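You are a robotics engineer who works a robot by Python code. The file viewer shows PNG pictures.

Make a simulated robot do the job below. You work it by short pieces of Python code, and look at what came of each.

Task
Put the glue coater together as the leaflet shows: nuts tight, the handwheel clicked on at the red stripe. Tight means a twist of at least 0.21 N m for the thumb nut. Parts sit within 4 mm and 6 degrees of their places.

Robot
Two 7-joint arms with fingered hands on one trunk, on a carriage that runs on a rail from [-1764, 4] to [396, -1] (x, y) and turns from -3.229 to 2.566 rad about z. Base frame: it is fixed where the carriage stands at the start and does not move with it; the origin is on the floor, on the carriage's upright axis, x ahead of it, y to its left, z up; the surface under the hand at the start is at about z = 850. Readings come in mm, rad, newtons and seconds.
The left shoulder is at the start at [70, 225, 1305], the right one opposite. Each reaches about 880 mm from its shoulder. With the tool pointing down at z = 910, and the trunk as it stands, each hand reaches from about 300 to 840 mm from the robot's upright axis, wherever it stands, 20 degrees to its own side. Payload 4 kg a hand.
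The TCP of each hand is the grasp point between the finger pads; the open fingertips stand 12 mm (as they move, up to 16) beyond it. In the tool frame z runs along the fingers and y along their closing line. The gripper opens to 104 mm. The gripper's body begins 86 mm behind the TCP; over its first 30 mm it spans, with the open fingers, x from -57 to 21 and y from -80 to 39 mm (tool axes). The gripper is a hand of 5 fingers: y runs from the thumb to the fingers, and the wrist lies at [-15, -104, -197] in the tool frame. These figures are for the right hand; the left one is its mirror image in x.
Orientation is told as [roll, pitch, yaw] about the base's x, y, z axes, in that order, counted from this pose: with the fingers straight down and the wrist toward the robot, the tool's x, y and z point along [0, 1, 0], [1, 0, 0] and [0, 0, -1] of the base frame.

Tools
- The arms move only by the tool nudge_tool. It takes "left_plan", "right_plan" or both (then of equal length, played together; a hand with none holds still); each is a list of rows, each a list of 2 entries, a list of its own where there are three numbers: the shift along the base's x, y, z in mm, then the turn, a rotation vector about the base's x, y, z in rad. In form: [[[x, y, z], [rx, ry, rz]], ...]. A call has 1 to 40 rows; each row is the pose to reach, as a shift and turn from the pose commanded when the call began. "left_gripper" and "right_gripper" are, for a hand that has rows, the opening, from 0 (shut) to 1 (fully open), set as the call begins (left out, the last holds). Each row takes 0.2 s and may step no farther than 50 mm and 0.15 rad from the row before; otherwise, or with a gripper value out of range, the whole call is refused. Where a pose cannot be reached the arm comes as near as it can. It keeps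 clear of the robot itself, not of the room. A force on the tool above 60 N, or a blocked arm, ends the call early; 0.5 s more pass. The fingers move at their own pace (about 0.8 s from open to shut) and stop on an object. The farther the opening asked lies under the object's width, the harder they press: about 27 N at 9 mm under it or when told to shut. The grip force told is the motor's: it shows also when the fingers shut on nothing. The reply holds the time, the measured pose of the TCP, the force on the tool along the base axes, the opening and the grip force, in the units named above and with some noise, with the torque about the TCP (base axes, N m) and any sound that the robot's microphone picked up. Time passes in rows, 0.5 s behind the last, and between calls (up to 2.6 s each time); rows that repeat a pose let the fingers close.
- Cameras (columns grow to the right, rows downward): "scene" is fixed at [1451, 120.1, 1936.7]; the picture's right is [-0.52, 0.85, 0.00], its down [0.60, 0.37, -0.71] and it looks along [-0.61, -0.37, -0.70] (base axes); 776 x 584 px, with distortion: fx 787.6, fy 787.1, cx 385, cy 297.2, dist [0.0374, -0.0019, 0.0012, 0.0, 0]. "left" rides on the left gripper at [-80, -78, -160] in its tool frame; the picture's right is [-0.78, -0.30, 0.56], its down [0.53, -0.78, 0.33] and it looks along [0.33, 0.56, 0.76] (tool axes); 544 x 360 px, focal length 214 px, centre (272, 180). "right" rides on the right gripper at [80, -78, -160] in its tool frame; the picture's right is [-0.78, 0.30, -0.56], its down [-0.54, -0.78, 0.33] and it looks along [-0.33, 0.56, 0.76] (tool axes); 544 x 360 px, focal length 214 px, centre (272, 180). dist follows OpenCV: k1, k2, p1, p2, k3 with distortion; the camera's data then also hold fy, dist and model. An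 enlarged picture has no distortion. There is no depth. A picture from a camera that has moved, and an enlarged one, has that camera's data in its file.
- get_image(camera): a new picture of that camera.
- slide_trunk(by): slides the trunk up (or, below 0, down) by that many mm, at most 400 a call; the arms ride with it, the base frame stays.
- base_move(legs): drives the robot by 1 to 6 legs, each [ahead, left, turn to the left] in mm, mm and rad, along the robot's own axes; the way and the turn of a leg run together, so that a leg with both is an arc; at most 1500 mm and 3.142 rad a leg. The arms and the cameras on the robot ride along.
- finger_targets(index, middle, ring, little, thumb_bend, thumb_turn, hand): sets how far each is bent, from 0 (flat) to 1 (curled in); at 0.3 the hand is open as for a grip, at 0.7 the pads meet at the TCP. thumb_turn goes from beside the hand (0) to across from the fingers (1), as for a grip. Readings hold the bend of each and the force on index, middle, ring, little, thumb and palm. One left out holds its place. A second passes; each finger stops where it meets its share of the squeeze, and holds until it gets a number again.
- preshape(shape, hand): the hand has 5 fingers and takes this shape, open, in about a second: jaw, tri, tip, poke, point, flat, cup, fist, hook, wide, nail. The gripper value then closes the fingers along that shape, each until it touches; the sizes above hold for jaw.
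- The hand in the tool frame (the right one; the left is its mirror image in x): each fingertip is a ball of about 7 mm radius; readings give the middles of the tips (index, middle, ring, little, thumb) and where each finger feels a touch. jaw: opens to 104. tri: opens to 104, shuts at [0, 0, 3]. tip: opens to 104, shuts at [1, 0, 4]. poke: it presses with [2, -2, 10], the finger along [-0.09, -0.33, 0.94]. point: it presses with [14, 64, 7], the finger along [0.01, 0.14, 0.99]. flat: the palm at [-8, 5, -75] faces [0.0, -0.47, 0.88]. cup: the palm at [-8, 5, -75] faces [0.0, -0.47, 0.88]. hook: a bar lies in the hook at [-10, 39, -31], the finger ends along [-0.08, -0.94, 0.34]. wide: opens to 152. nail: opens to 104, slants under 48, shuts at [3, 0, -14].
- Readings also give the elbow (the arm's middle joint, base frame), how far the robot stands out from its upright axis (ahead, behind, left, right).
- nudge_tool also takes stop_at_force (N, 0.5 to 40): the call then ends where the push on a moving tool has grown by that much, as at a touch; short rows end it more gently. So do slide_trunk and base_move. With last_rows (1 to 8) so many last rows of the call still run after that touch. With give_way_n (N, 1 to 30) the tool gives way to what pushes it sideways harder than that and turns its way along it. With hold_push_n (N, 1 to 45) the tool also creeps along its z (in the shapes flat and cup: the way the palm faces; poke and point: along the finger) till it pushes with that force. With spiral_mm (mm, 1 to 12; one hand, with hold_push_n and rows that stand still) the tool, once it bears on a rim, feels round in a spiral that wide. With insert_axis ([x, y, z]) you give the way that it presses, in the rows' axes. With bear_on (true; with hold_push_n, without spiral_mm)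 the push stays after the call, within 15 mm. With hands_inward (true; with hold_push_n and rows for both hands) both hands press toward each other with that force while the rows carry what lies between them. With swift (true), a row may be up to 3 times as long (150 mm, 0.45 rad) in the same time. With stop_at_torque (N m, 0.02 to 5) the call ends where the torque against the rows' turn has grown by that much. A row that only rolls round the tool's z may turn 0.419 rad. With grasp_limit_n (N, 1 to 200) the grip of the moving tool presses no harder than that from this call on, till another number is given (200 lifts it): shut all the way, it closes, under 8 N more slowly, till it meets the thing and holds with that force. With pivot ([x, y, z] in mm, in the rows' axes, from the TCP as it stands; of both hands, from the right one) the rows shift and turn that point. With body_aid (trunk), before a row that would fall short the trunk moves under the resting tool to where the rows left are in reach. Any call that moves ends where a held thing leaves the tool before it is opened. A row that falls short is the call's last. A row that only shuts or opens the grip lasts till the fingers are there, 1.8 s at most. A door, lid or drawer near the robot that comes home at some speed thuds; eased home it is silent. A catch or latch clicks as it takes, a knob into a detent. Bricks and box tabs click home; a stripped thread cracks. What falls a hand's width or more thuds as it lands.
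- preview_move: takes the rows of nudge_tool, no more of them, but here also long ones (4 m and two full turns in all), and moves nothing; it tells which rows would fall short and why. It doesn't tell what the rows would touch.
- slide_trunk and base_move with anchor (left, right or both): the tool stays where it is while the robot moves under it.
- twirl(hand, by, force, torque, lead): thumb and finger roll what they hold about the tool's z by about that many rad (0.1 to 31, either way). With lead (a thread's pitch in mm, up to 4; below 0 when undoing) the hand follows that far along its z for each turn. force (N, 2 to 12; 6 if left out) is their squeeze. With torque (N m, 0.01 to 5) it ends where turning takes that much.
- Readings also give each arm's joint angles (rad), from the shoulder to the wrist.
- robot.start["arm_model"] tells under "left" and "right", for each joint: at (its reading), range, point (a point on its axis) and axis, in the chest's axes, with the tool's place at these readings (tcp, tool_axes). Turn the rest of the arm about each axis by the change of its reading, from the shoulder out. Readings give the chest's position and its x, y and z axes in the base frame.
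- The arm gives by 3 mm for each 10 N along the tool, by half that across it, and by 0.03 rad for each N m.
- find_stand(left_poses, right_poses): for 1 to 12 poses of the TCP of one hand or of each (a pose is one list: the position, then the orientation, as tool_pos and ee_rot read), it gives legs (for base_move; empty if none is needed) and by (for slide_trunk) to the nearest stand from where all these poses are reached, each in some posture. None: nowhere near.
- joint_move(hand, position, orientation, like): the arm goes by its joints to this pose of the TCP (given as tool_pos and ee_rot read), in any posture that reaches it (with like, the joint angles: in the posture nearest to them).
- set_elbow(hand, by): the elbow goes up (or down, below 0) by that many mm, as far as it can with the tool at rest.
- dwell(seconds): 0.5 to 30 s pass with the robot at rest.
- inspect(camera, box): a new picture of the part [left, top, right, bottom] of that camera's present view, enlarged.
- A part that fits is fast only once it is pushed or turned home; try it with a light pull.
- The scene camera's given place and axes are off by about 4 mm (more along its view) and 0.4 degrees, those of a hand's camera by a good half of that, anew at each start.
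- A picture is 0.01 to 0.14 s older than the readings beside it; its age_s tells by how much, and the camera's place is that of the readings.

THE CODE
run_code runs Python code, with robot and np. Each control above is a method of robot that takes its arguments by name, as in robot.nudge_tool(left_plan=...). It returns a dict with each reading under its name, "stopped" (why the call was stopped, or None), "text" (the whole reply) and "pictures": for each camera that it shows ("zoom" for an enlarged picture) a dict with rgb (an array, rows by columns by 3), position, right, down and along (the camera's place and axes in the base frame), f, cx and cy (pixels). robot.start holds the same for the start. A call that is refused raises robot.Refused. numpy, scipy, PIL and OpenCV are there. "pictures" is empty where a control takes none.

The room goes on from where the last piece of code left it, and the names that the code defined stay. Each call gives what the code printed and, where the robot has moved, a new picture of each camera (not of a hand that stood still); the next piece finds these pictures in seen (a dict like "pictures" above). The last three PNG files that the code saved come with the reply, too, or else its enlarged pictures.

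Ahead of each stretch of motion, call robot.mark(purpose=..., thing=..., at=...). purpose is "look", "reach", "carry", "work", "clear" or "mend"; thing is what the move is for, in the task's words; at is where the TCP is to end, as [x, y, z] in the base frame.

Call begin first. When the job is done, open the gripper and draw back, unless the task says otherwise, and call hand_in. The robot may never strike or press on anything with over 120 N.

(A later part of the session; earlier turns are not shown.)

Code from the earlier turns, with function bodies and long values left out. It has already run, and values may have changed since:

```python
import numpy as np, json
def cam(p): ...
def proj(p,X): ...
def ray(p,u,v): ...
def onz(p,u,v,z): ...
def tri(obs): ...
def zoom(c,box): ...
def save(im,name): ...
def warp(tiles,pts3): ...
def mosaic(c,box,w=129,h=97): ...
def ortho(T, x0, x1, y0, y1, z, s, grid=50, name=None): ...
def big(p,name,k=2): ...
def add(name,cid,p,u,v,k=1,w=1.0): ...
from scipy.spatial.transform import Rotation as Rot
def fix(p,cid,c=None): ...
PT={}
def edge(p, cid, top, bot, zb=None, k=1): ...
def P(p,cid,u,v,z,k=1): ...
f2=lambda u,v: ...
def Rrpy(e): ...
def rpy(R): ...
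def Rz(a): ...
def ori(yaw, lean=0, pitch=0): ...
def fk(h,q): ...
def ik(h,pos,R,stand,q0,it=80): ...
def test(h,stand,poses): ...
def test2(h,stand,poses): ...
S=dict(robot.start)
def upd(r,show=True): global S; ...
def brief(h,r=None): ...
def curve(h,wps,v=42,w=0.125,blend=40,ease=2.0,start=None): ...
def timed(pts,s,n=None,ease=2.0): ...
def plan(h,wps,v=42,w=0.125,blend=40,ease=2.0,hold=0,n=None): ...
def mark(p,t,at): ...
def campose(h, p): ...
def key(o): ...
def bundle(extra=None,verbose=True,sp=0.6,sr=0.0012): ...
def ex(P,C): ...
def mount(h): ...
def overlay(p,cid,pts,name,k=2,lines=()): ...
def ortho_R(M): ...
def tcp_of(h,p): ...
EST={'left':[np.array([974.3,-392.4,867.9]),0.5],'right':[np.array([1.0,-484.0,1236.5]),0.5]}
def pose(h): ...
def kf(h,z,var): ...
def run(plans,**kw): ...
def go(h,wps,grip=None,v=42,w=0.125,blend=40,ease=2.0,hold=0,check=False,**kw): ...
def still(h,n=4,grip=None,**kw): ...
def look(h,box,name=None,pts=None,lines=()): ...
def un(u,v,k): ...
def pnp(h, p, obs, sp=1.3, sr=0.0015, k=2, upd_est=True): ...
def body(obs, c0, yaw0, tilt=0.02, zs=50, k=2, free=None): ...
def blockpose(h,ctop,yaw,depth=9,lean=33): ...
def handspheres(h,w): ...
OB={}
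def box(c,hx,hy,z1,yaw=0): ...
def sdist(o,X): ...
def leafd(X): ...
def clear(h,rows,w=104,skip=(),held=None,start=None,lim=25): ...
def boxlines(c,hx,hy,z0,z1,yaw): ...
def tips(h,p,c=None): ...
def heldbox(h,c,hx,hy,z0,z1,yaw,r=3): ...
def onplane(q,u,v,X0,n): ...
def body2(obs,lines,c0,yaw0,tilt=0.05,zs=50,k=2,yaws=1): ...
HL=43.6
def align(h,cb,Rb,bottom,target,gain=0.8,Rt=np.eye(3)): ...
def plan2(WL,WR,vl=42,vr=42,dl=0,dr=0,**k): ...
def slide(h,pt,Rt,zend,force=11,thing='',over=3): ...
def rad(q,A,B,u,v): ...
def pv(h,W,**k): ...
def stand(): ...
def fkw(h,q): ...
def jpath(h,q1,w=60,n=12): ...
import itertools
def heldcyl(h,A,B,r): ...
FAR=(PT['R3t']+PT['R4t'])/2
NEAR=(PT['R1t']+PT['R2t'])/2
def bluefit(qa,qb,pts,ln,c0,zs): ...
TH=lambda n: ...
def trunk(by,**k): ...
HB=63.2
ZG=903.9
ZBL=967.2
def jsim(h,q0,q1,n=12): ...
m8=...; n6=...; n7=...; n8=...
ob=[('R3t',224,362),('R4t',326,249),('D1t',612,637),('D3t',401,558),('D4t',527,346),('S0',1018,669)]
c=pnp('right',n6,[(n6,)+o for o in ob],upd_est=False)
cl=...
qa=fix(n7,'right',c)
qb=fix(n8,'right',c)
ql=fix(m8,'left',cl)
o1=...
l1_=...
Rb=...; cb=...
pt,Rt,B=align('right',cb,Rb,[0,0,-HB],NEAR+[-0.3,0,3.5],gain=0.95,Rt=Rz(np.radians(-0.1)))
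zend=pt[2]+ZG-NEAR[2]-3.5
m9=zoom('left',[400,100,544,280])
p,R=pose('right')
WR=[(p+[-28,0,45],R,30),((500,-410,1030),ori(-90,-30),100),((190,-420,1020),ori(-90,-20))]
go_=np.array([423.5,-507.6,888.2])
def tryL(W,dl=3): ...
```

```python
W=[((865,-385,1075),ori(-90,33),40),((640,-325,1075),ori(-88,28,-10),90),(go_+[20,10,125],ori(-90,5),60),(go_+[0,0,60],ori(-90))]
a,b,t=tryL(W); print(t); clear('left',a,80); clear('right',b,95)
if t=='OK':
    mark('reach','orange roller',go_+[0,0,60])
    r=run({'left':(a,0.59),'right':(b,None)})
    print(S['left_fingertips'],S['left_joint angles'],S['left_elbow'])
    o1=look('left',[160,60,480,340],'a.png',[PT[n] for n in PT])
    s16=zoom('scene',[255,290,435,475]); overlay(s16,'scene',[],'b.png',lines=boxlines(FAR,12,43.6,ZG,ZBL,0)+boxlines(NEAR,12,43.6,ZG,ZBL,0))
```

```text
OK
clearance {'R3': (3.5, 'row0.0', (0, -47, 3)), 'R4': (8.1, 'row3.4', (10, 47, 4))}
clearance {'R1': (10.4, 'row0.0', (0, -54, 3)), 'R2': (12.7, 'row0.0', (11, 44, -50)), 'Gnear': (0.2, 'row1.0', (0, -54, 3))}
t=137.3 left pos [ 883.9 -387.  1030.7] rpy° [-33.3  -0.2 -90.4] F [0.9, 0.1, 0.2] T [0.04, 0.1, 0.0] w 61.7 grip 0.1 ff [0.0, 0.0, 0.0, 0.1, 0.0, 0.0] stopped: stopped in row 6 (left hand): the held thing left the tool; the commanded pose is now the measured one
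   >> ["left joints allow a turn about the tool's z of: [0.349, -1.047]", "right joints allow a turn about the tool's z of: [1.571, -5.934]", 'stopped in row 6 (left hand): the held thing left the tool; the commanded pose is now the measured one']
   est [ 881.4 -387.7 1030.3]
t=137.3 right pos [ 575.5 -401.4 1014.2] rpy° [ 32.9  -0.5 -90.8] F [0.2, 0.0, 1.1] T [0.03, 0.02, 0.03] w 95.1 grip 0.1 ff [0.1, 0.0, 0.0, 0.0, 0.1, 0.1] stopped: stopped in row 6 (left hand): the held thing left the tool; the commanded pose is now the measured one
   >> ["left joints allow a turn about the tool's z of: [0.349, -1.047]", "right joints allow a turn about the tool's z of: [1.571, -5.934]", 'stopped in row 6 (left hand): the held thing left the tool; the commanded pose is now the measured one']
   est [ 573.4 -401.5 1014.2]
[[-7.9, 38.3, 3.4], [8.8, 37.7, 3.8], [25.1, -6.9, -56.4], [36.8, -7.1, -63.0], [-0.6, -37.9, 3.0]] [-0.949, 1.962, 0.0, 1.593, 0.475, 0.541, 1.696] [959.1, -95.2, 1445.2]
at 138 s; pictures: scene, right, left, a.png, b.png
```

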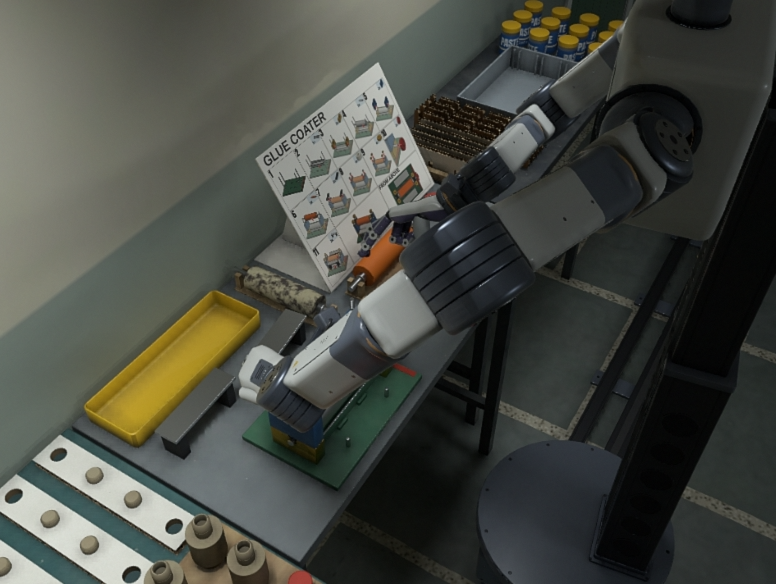

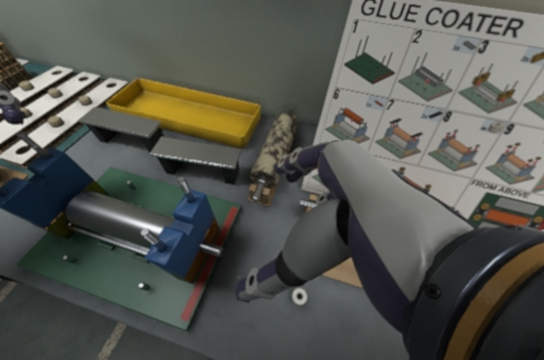

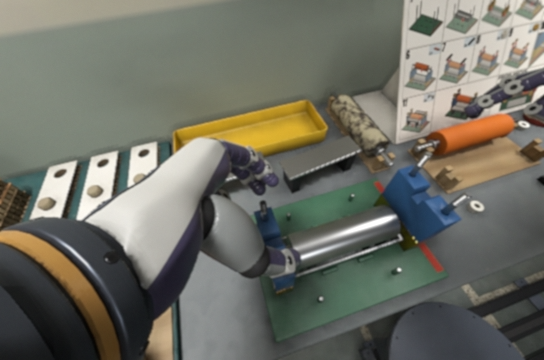

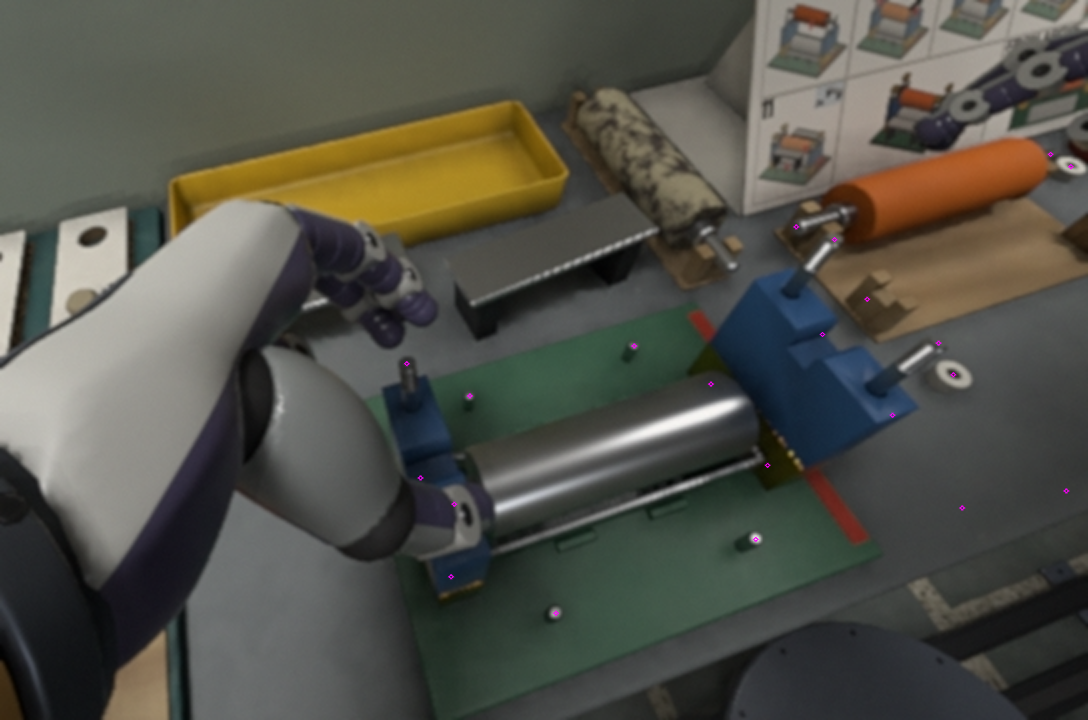

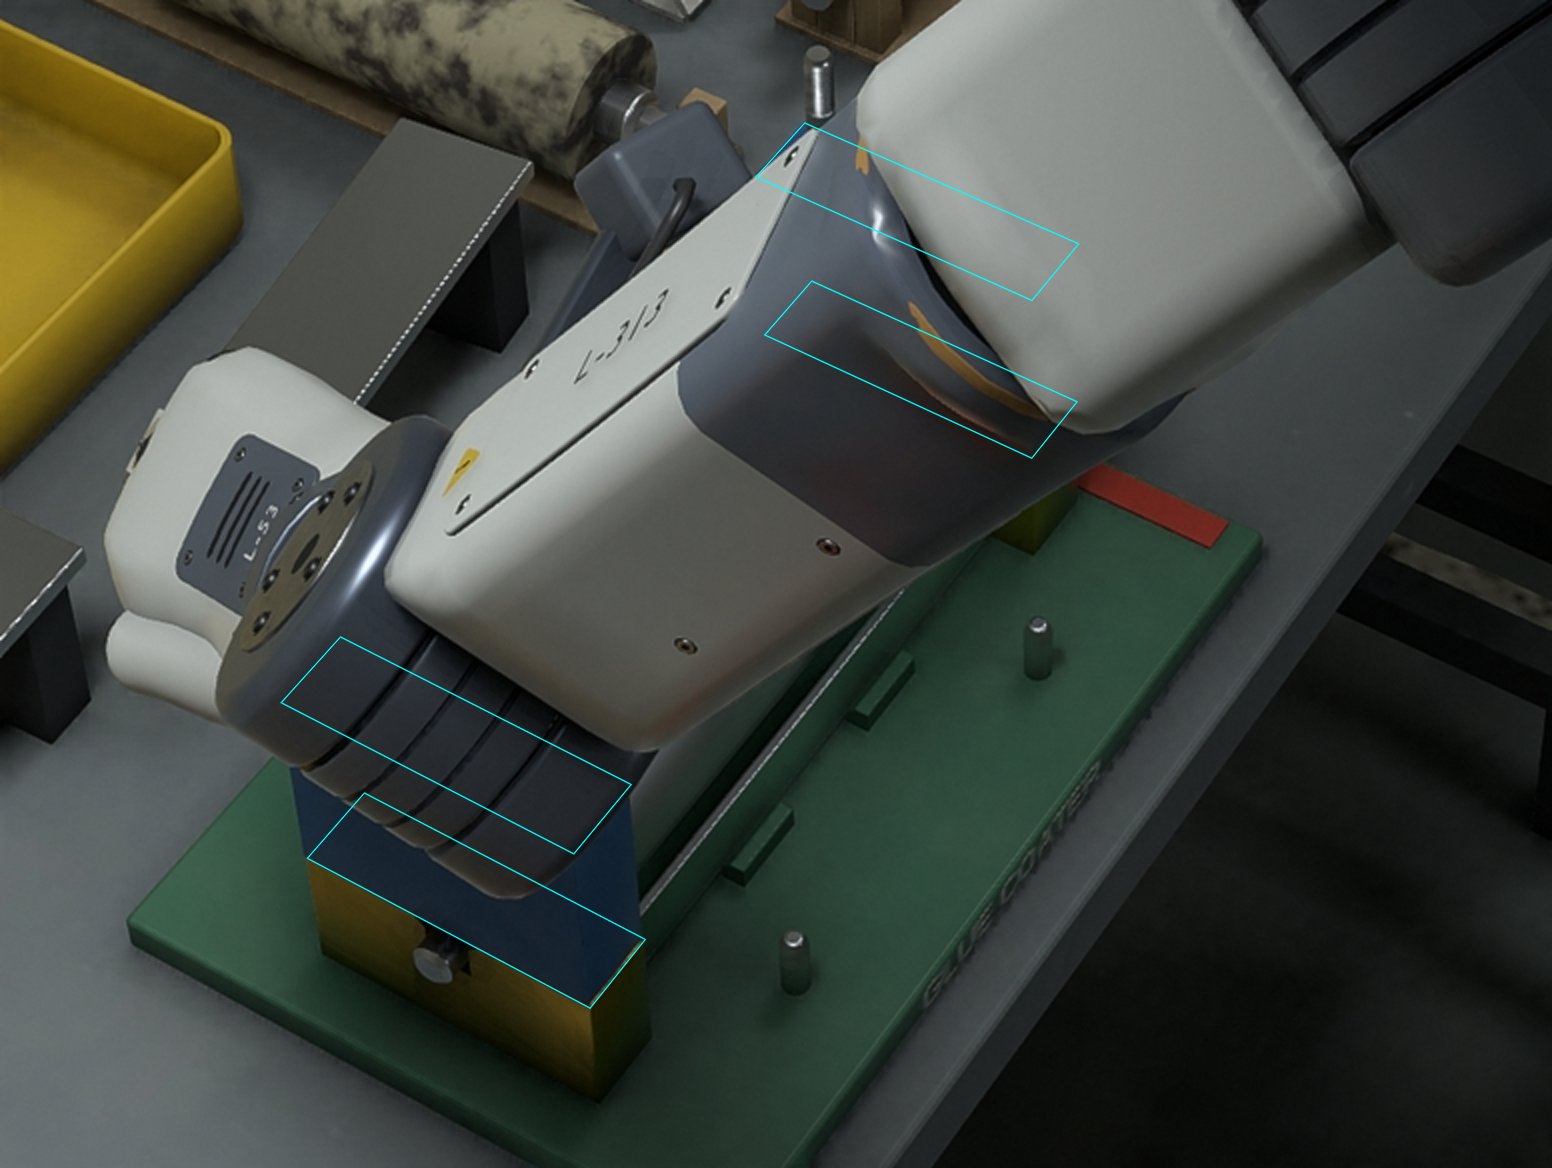

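```python
EST['left']=[(np.array(S['left_tool_pos'])+tcp_of('left',o1)[0])/2,0.6]; EST['right']=[np.array(S['right_tool_pos']),1.0]
WR=[((450,-415,1035),ori(-90,-28),80),((190,-420,1020),ori(-90,-20))]
for y,ln,pt_ in ((-325,28,-10),(-315,30,-5),(-335,25,-15)):
    W=[((860,-380,1075),ori(-90,33),40),((640,y,1075),ori(-88,ln,pt_),90),(go_+[20,10,125],ori(-90,5),60),(go_+[0,0,60],ori(-90))]
    print(tryL(W,0)[2])
W=[((860,-380,1075),ori(-90,33),40),((640,-325,1075),ori(-88,28,-10),90),(go_+[20,10,125],ori(-90,5),60),(go_+[0,0,60],ori(-90))]
a,b,t=tryL(W,0); clear('left',a,61)
if t=='OK':
    mark('reach','orange roller',go_+[0,0,60])
    r=run({'left':(a,None),'right':(b,None)})
    print(S['left_fingertips'],S['left_joint angles'],S['left_elbow'])
    o1=look('left',[160,60,480,340],'a.png',[PT[n] for n in PT])
    s16=zoom('scene',[255,290,435,475]); overlay(s16,'scene',[],'b.png',lines=boxlines(FAR,12,43.6,ZG,ZBL,0)+boxlines(NEAR,12,43.6,ZG,ZBL,0))
```

```text
OK
OK
OK
clearance {'R3': (8.4, 'row0.0', (0, -37, 3)), 'R4': (3.9, 'row0.0', (10, 37, 4))}
t=143.7 left pos [ 419.5 -506.5  951.8] rpy° [  0.5  -0.2 -90. ] F [-0.4, -0.4, 0.7] T [0.02, 0.02, 0.01] w 62.3 grip 0.0 ff [0.0, 0.0, 0.0, 0.0, 0.0, 0.1] stopped: None
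   >> ["left joints allow a turn about the tool's z of: [2.967, -0.873]", "right joints allow a turn about the tool's z of: [1.92, -0.524]"]
   est [ 419.5 -506.5  951.8]
t=143.7 right pos [ 188.  -418.7 1022.8] rpy° [ 20.1   0.  -89.7] F [0.7, 0.9, 1.1] T [0.0, 0.0, -0.03] w 95.1 grip 0.0 ff [0.1, 0.0, 0.0, 0.0, 0.0, 0.0] stopped: None
   >> ["left joints allow a turn about the tool's z of: [2.967, -0.873]", "right joints allow a turn about the tool's z of: [1.92, -0.524]"]
   est [ 188.7 -419.2 1021.8]
[[-7.9, 38.3, 3.4], [8.8, 37.7, 3.8], [25.3, -7.5, -55.9], [36.4, -8.1, -62.5], [0.1, -38.9, 3.0]] [0.634, 0.173, -1.192, 1.635, 0.089, -1.388, 1.051] [701.6, -230.1, 1118.7]
at 144 s; pictures: scene, right, left, a.png, b.png
```

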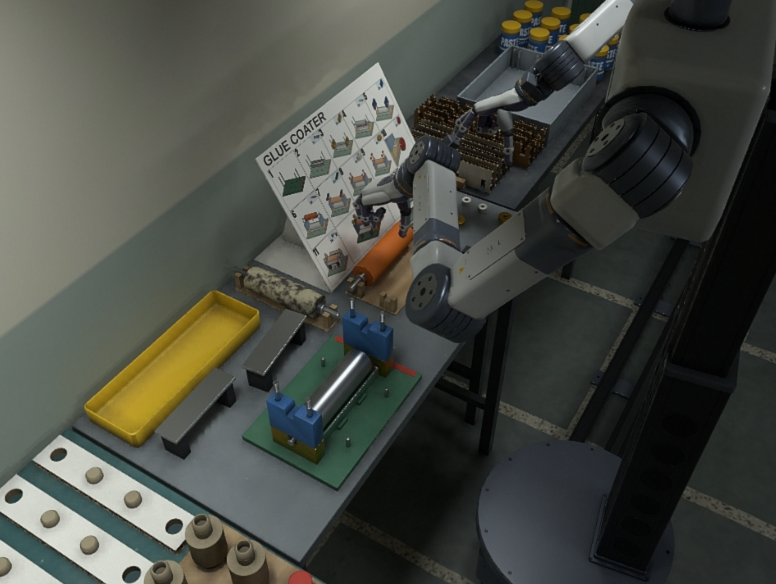

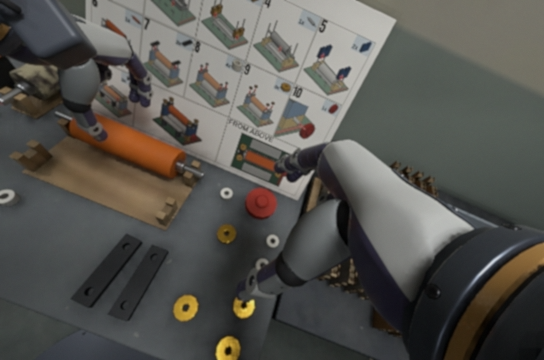

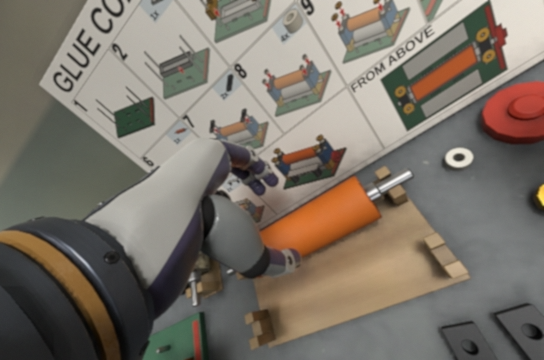

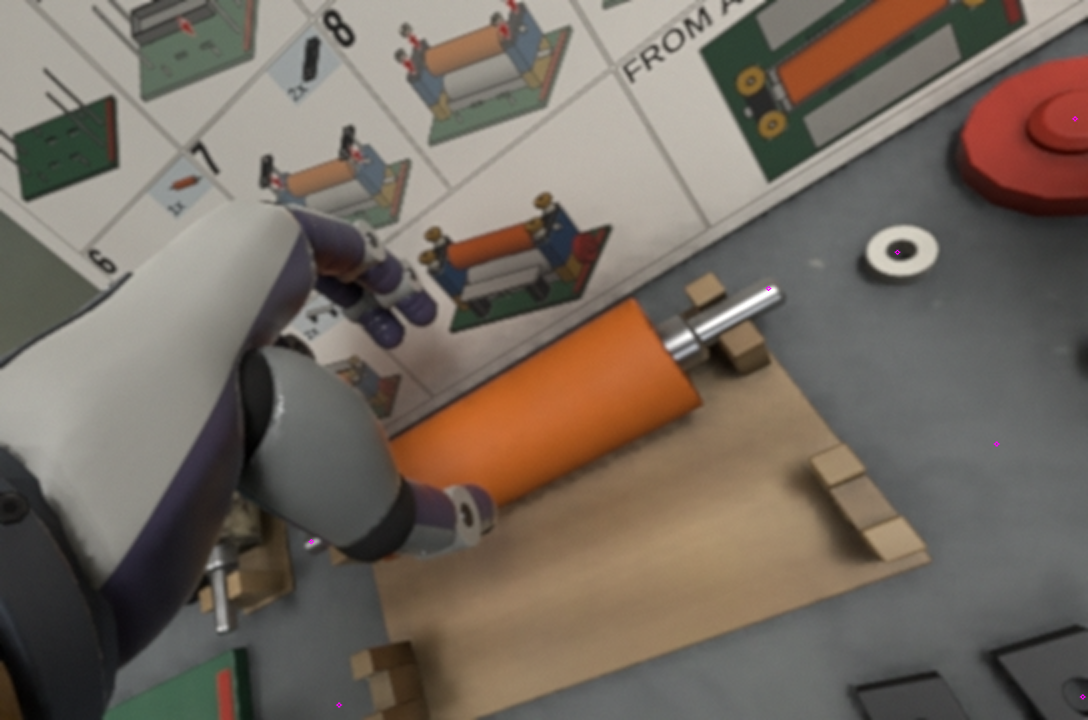

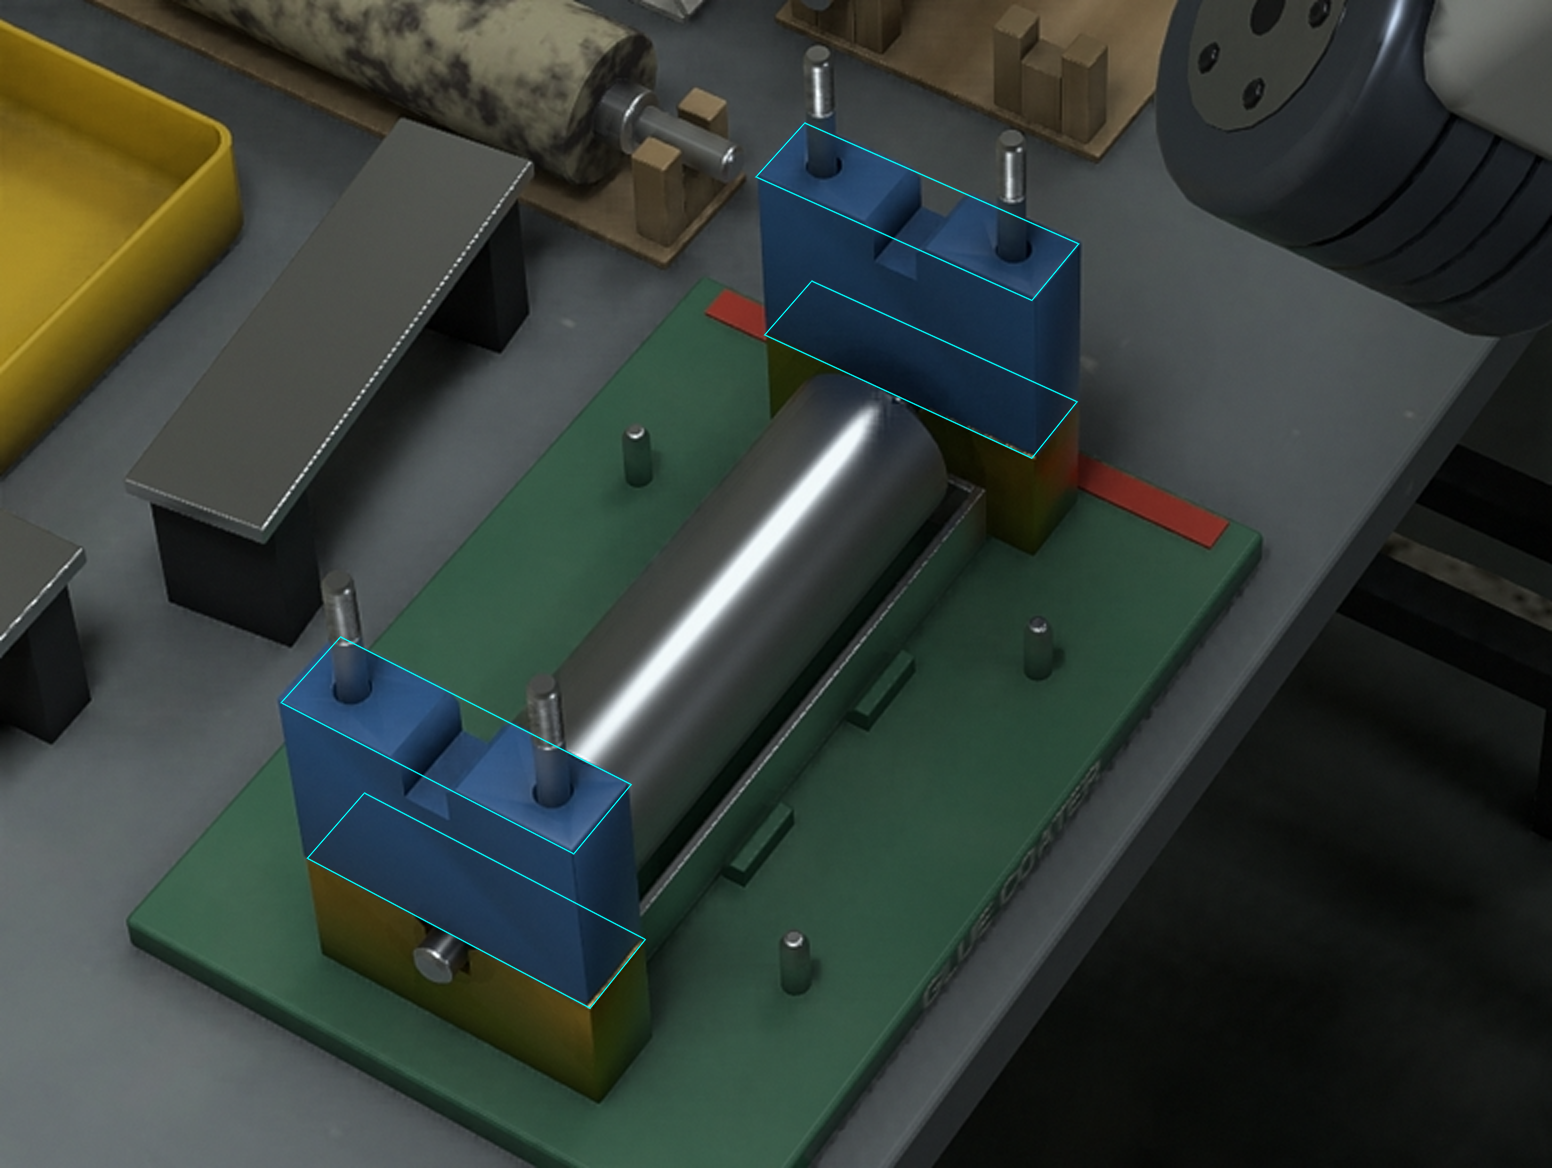

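```python
c=pnp('left',o1,[(o1,'S1',902,250),(o1,'OR-',772,292),(o1,'OR+',309,544)])
cO=(PT['OR+']+PT['OR-'])/2; print(cO)
go_=np.r_[cO[0],cO[1]+0.3,888.0]
mark('reach','orange roller',go_)
r=go('left',[(go_+[0,0,35],ori(-90),15),(go_,ori(-90))],v=16)
r=still('left',3,grip=0.0,grasp_limit_n=25)
print(S['left_fingertips'],S['left_elbow'])
o2=look('left',[160,60,480,340],'a.png',[PT[n] for n in PT])
held=np.vstack([heldcyl('left',cO-[80,0,0],cO+[80,0,0],26)[3:-3],heldcyl('left',PT['OR-'],PT['OR+'],6)]); del OB['orange']
p,R=pose('left'); off=cO-p
hov=np.r_[(FAR[:2]+NEAR[:2])/2-off[:2],ZBL+6+10+3.5]; print(hov)
W=[(p+[0,0,100],ori(-90),50),((540,-440,1062),ori(-90),70),(np.r_[hov[:2],1064],ori(-90),22),(hov,ori(-90))]
rows=plan('left',W,v=34); clear('left',rows,48,held=held,skip=('table',)); txt=robot.preview_move(left_plan=rows)['text']; print(len(rows),txt[:200])
```

```text
pnp [ 0.3 -0.5  2.5] [-0.  -0.1 -0. ] res [0.9 1.1 0.2] tcp [ 418.8 -508.1  951. ]
[ 425.01  -507.634  884.555]
t=145.9 left pos [ 426.7 -508.2  887.9] rpy° [ -0.2   0.  -90. ] F [1.0, -0.3, 0.0] T [0.02, -0.01, 0.01] w 62.3 grip 0.1 ff [0.0, 0.1, 0.0, 0.1, 0.0, 0.0] stopped: None
   >> ["left joints allow a turn about the tool's z of: [2.443, -0.873]"]
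   est [ 425.7 -507.7  888. ]
t=147.8 left pos [ 426.8 -508.3  888. ] rpy° [ -0.2  -0.1 -90. ] F [-0.5, -0.9, -0.5] T [-0.02, -0.02, 0.05] w 36.6 grip 24.9 ff [13.1, 12.0, 0.0, 0.1, 24.9, 0.0] stopped: None
   >> ["left joints allow a turn about the tool's z of: [2.443, -0.873]"]
   est [ 425.7 -507.7  888. ]
[[-8.2, 26.7, 3.4], [9.1, 27.1, 4.1], [23.9, -5.6, -63.8], [36.5, -7.1, -69.1], [-0.2, -30.3, 2.9]] [699.9, -210.3, 1103.4]
[ 780.398 -387.357  986.7  ]
clearance {'R1': (19.5, 'row17.2', 'held'), 'R2': (20.4, 'row17.2', 'held'), 'R3': (19.7, 'row19.0', 'held'), 'R4': (20.2, 'row17.2', 'held'), 'cradle+': (-13.1, 'row0.0', 'held'), 'cradle-': (-14.0, 'row0.0', 'held'), 'Gfar': (9.7, 'row19.0', 'held'), 'Gnear': (9.7, 'row19.0', 'held'), 'leaf': (10.8, 'row0.0', (10, 31, 4))}
19 every row is in reach
left fingertips at the last pose, as now bent (base frame): [[772.0, -413.0, 982.0], [790.0, -414.0, 982.0], [806.0, -382.0, 1052.0], [818.0, -381.0, 1057.0], [781.0, -356.0, 984
at 149 s; pictures: scene, left, a.png
```

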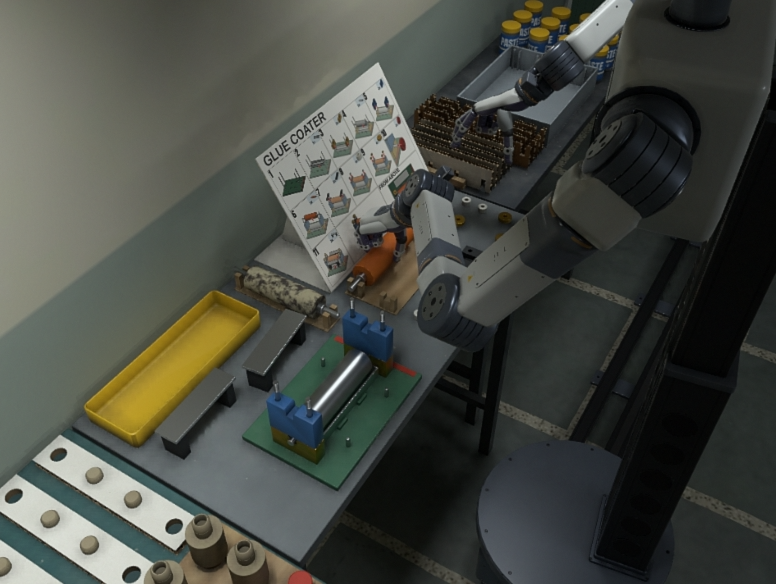

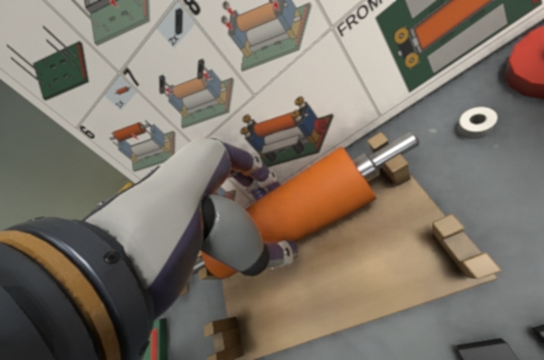

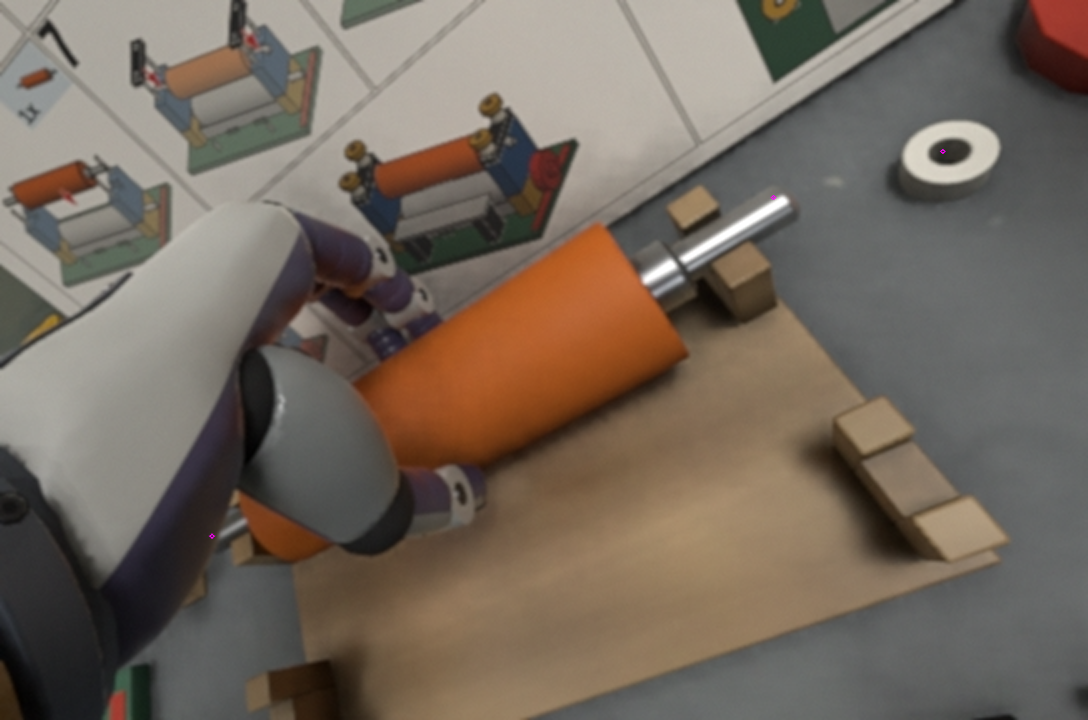

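```python
hov=np.array([780.6,-388.7,986.7])
W=[(p+[0,0,100],ori(-90),50),((540,-440,1062),ori(-90),70),(np.r_[hov[:2],1064],ori(-90),22),(hov,ori(-90))]
mark('carry','orange roller',hov)
r=go('left',W,v=34,ease=3); print(S['left_joint angles'])
o3=look('left',[160,60,480,340],'a.png',[PT[n] for n in PT if n[0] in 'RD'])
s17=zoom('scene',[255,290,435,475]); big(s17,'b.png')
```

```text
t=153.4 left pos [ 779.1 -386.8  984.9] rpy° [ -0.2   0.  -90. ] F [-0.4, 0.5, -6.3] T [-0.03, -0.01, 0.0] w 35.3 grip 25.0 ff [13.4, 11.6, 0.0, 0.0, 25.1, 0.0] stopped: None
   >> ["left joints allow a turn about the tool's z of: [3.665, -1.396]"]
   est [ 779.7 -387.6  985.7]
[0.239, 1.267, -0.777, 2.1, 0.548, -0.799, 0.848]
at 154 s; pictures: scene, left, a.png, b.png
```

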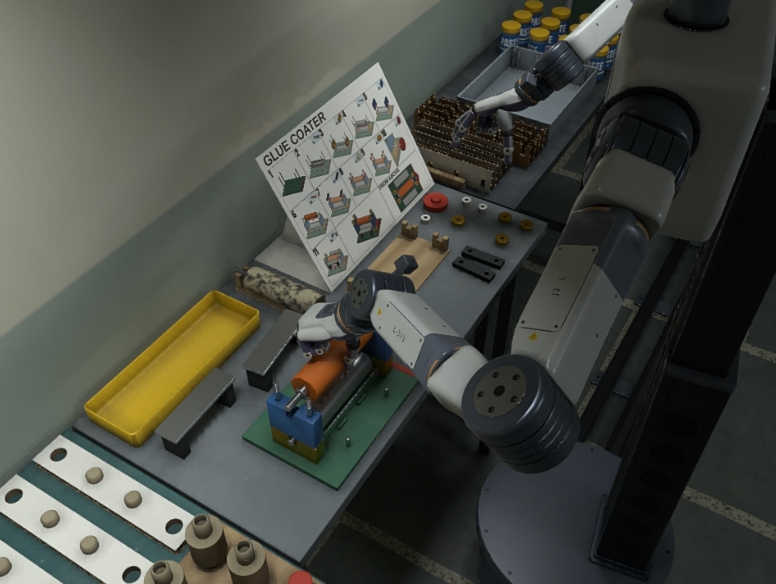

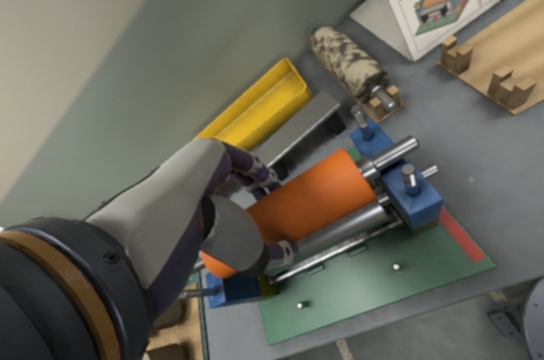

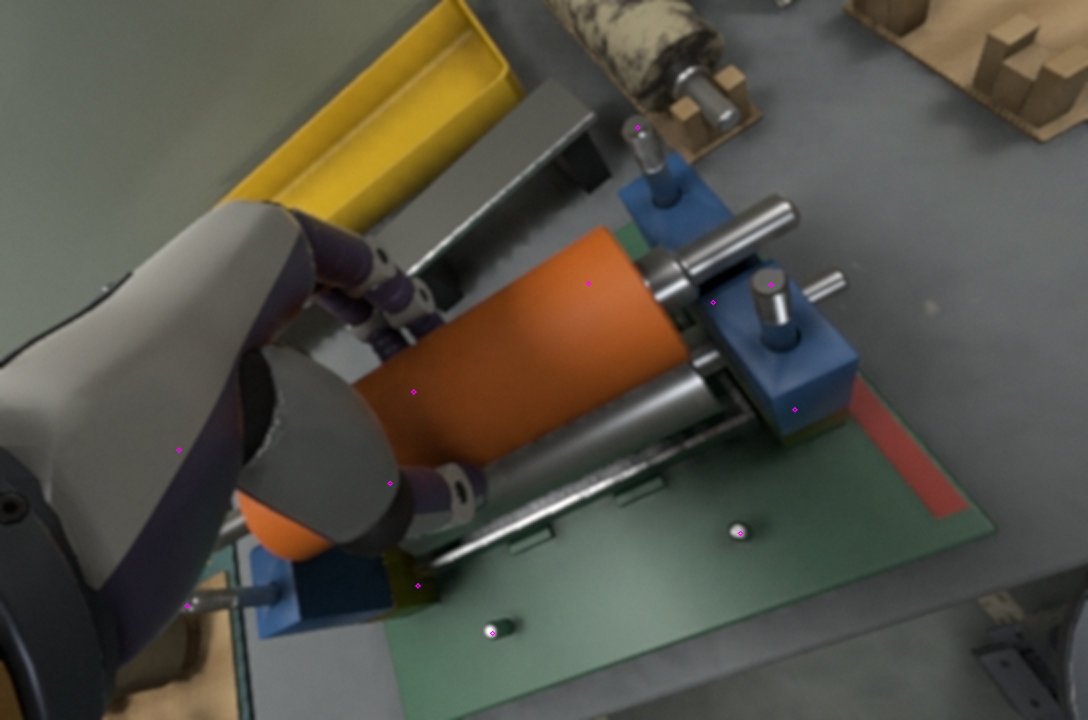

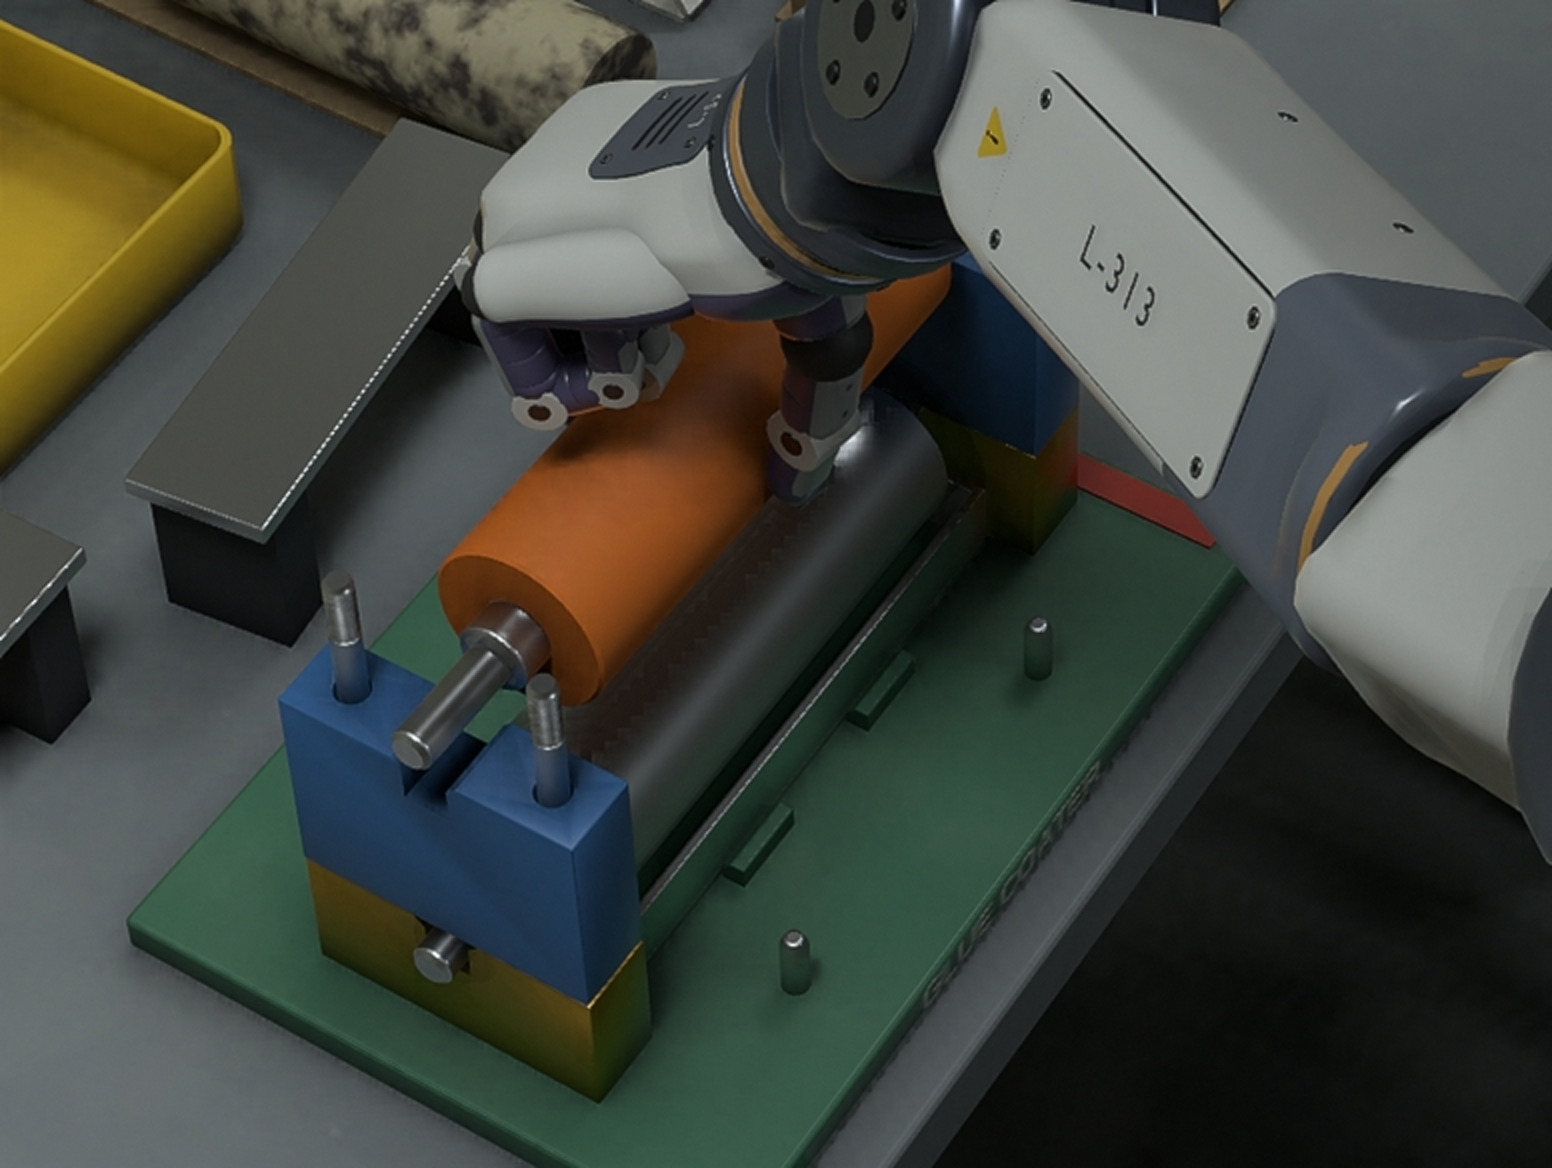

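```python
ob=[('D1t',738,532),('D3t',490,632),('R1t',769,280),('R2t',636,126),('R3t',190,604)]
c=pnp('left',o3,[(o3,)+o for o in ob]); q=fix(o3,'left',c); qs=fix(s17,'scene')
A_,B_=(-123.6,0,0),(123.6,0,0)
p,R=pose('left')
cb,Rb=body2([(qs,B_,409,751),(q,A_,787,211)],[(q,A_,B_,690,264),(q,A_,B_,232,528),(qs,A_,B_,488,660)],[780,-387,p[2]-3.6],0,tilt=0.05,zs=0.4)
print('at the blocks',cb+Rb@[-104.8,0,0],cb+Rb@[104.8,0,0])
```

```text
pnp [-0.   0.5 -0.7] [ 0.8  0.6 -0.2] res [0.4 0.8 0.7 0.2 1. ] tcp [ 779.3 -388.1  985.8]
body [ 778.1 -385.6  982.2] tilt° [-0.01 -0.66] yaw° -0.58 sd [0.2 0.2 0.4] [2.9 0.2 0.1] res [-0.2 -0.2 -0.2 -0.4  0.3 -0.2  0.4 -0.  -0.   0. ]
at the blocks [ 673.294 -384.514  981.001] [ 882.869 -386.643  983.405]
at 154 s; pictures: none, as the robot has not moved
```

```python
p,R=pose('left'); Rt=Rot.from_rotvec([0,np.radians(0.4),np.radians(0.45)]).as_matrix()@R
pt=p+[1.5,-1.6,-4]
r=slide('left',pt,Rt,p[2]-22.3,force=8,thing='orange roller',over=3)
o4=look('left',[160,60,480,340],'a.png',[PT[n] for n in PT if n[0] in 'RD'])
s18=zoom('scene',[255,340,384,437]); big(s18,'b.png')
```

```text
t=156.4 left pos [ 782.9 -389.9  964.8] rpy° [ -0.1  -0.1 -89.4] F [0.3, 0.3, -2.4] T [0.01, 0.03, -0.03] w 36.6 grip 25.5 ff [13.4, 12.0, 0.1, 0.0, 25.5, 0.0] stopped: stopped in row 6 (left hand): the force on the tool changed by as much as was asked; the commanded pose now lies on the row's line, as far along as the tool got
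   >> ["left joints allow a turn about the tool's z of: [3.665, -2.269]", "stopped in row 6 (left hand): the force on the tool changed by as much as was asked; the commanded pose now lies on the row's line, as far along as the tool got"]
   est [ 782.9 -389.9  964.8]
at 157 s; pictures: scene, left, a.png, b.png
```

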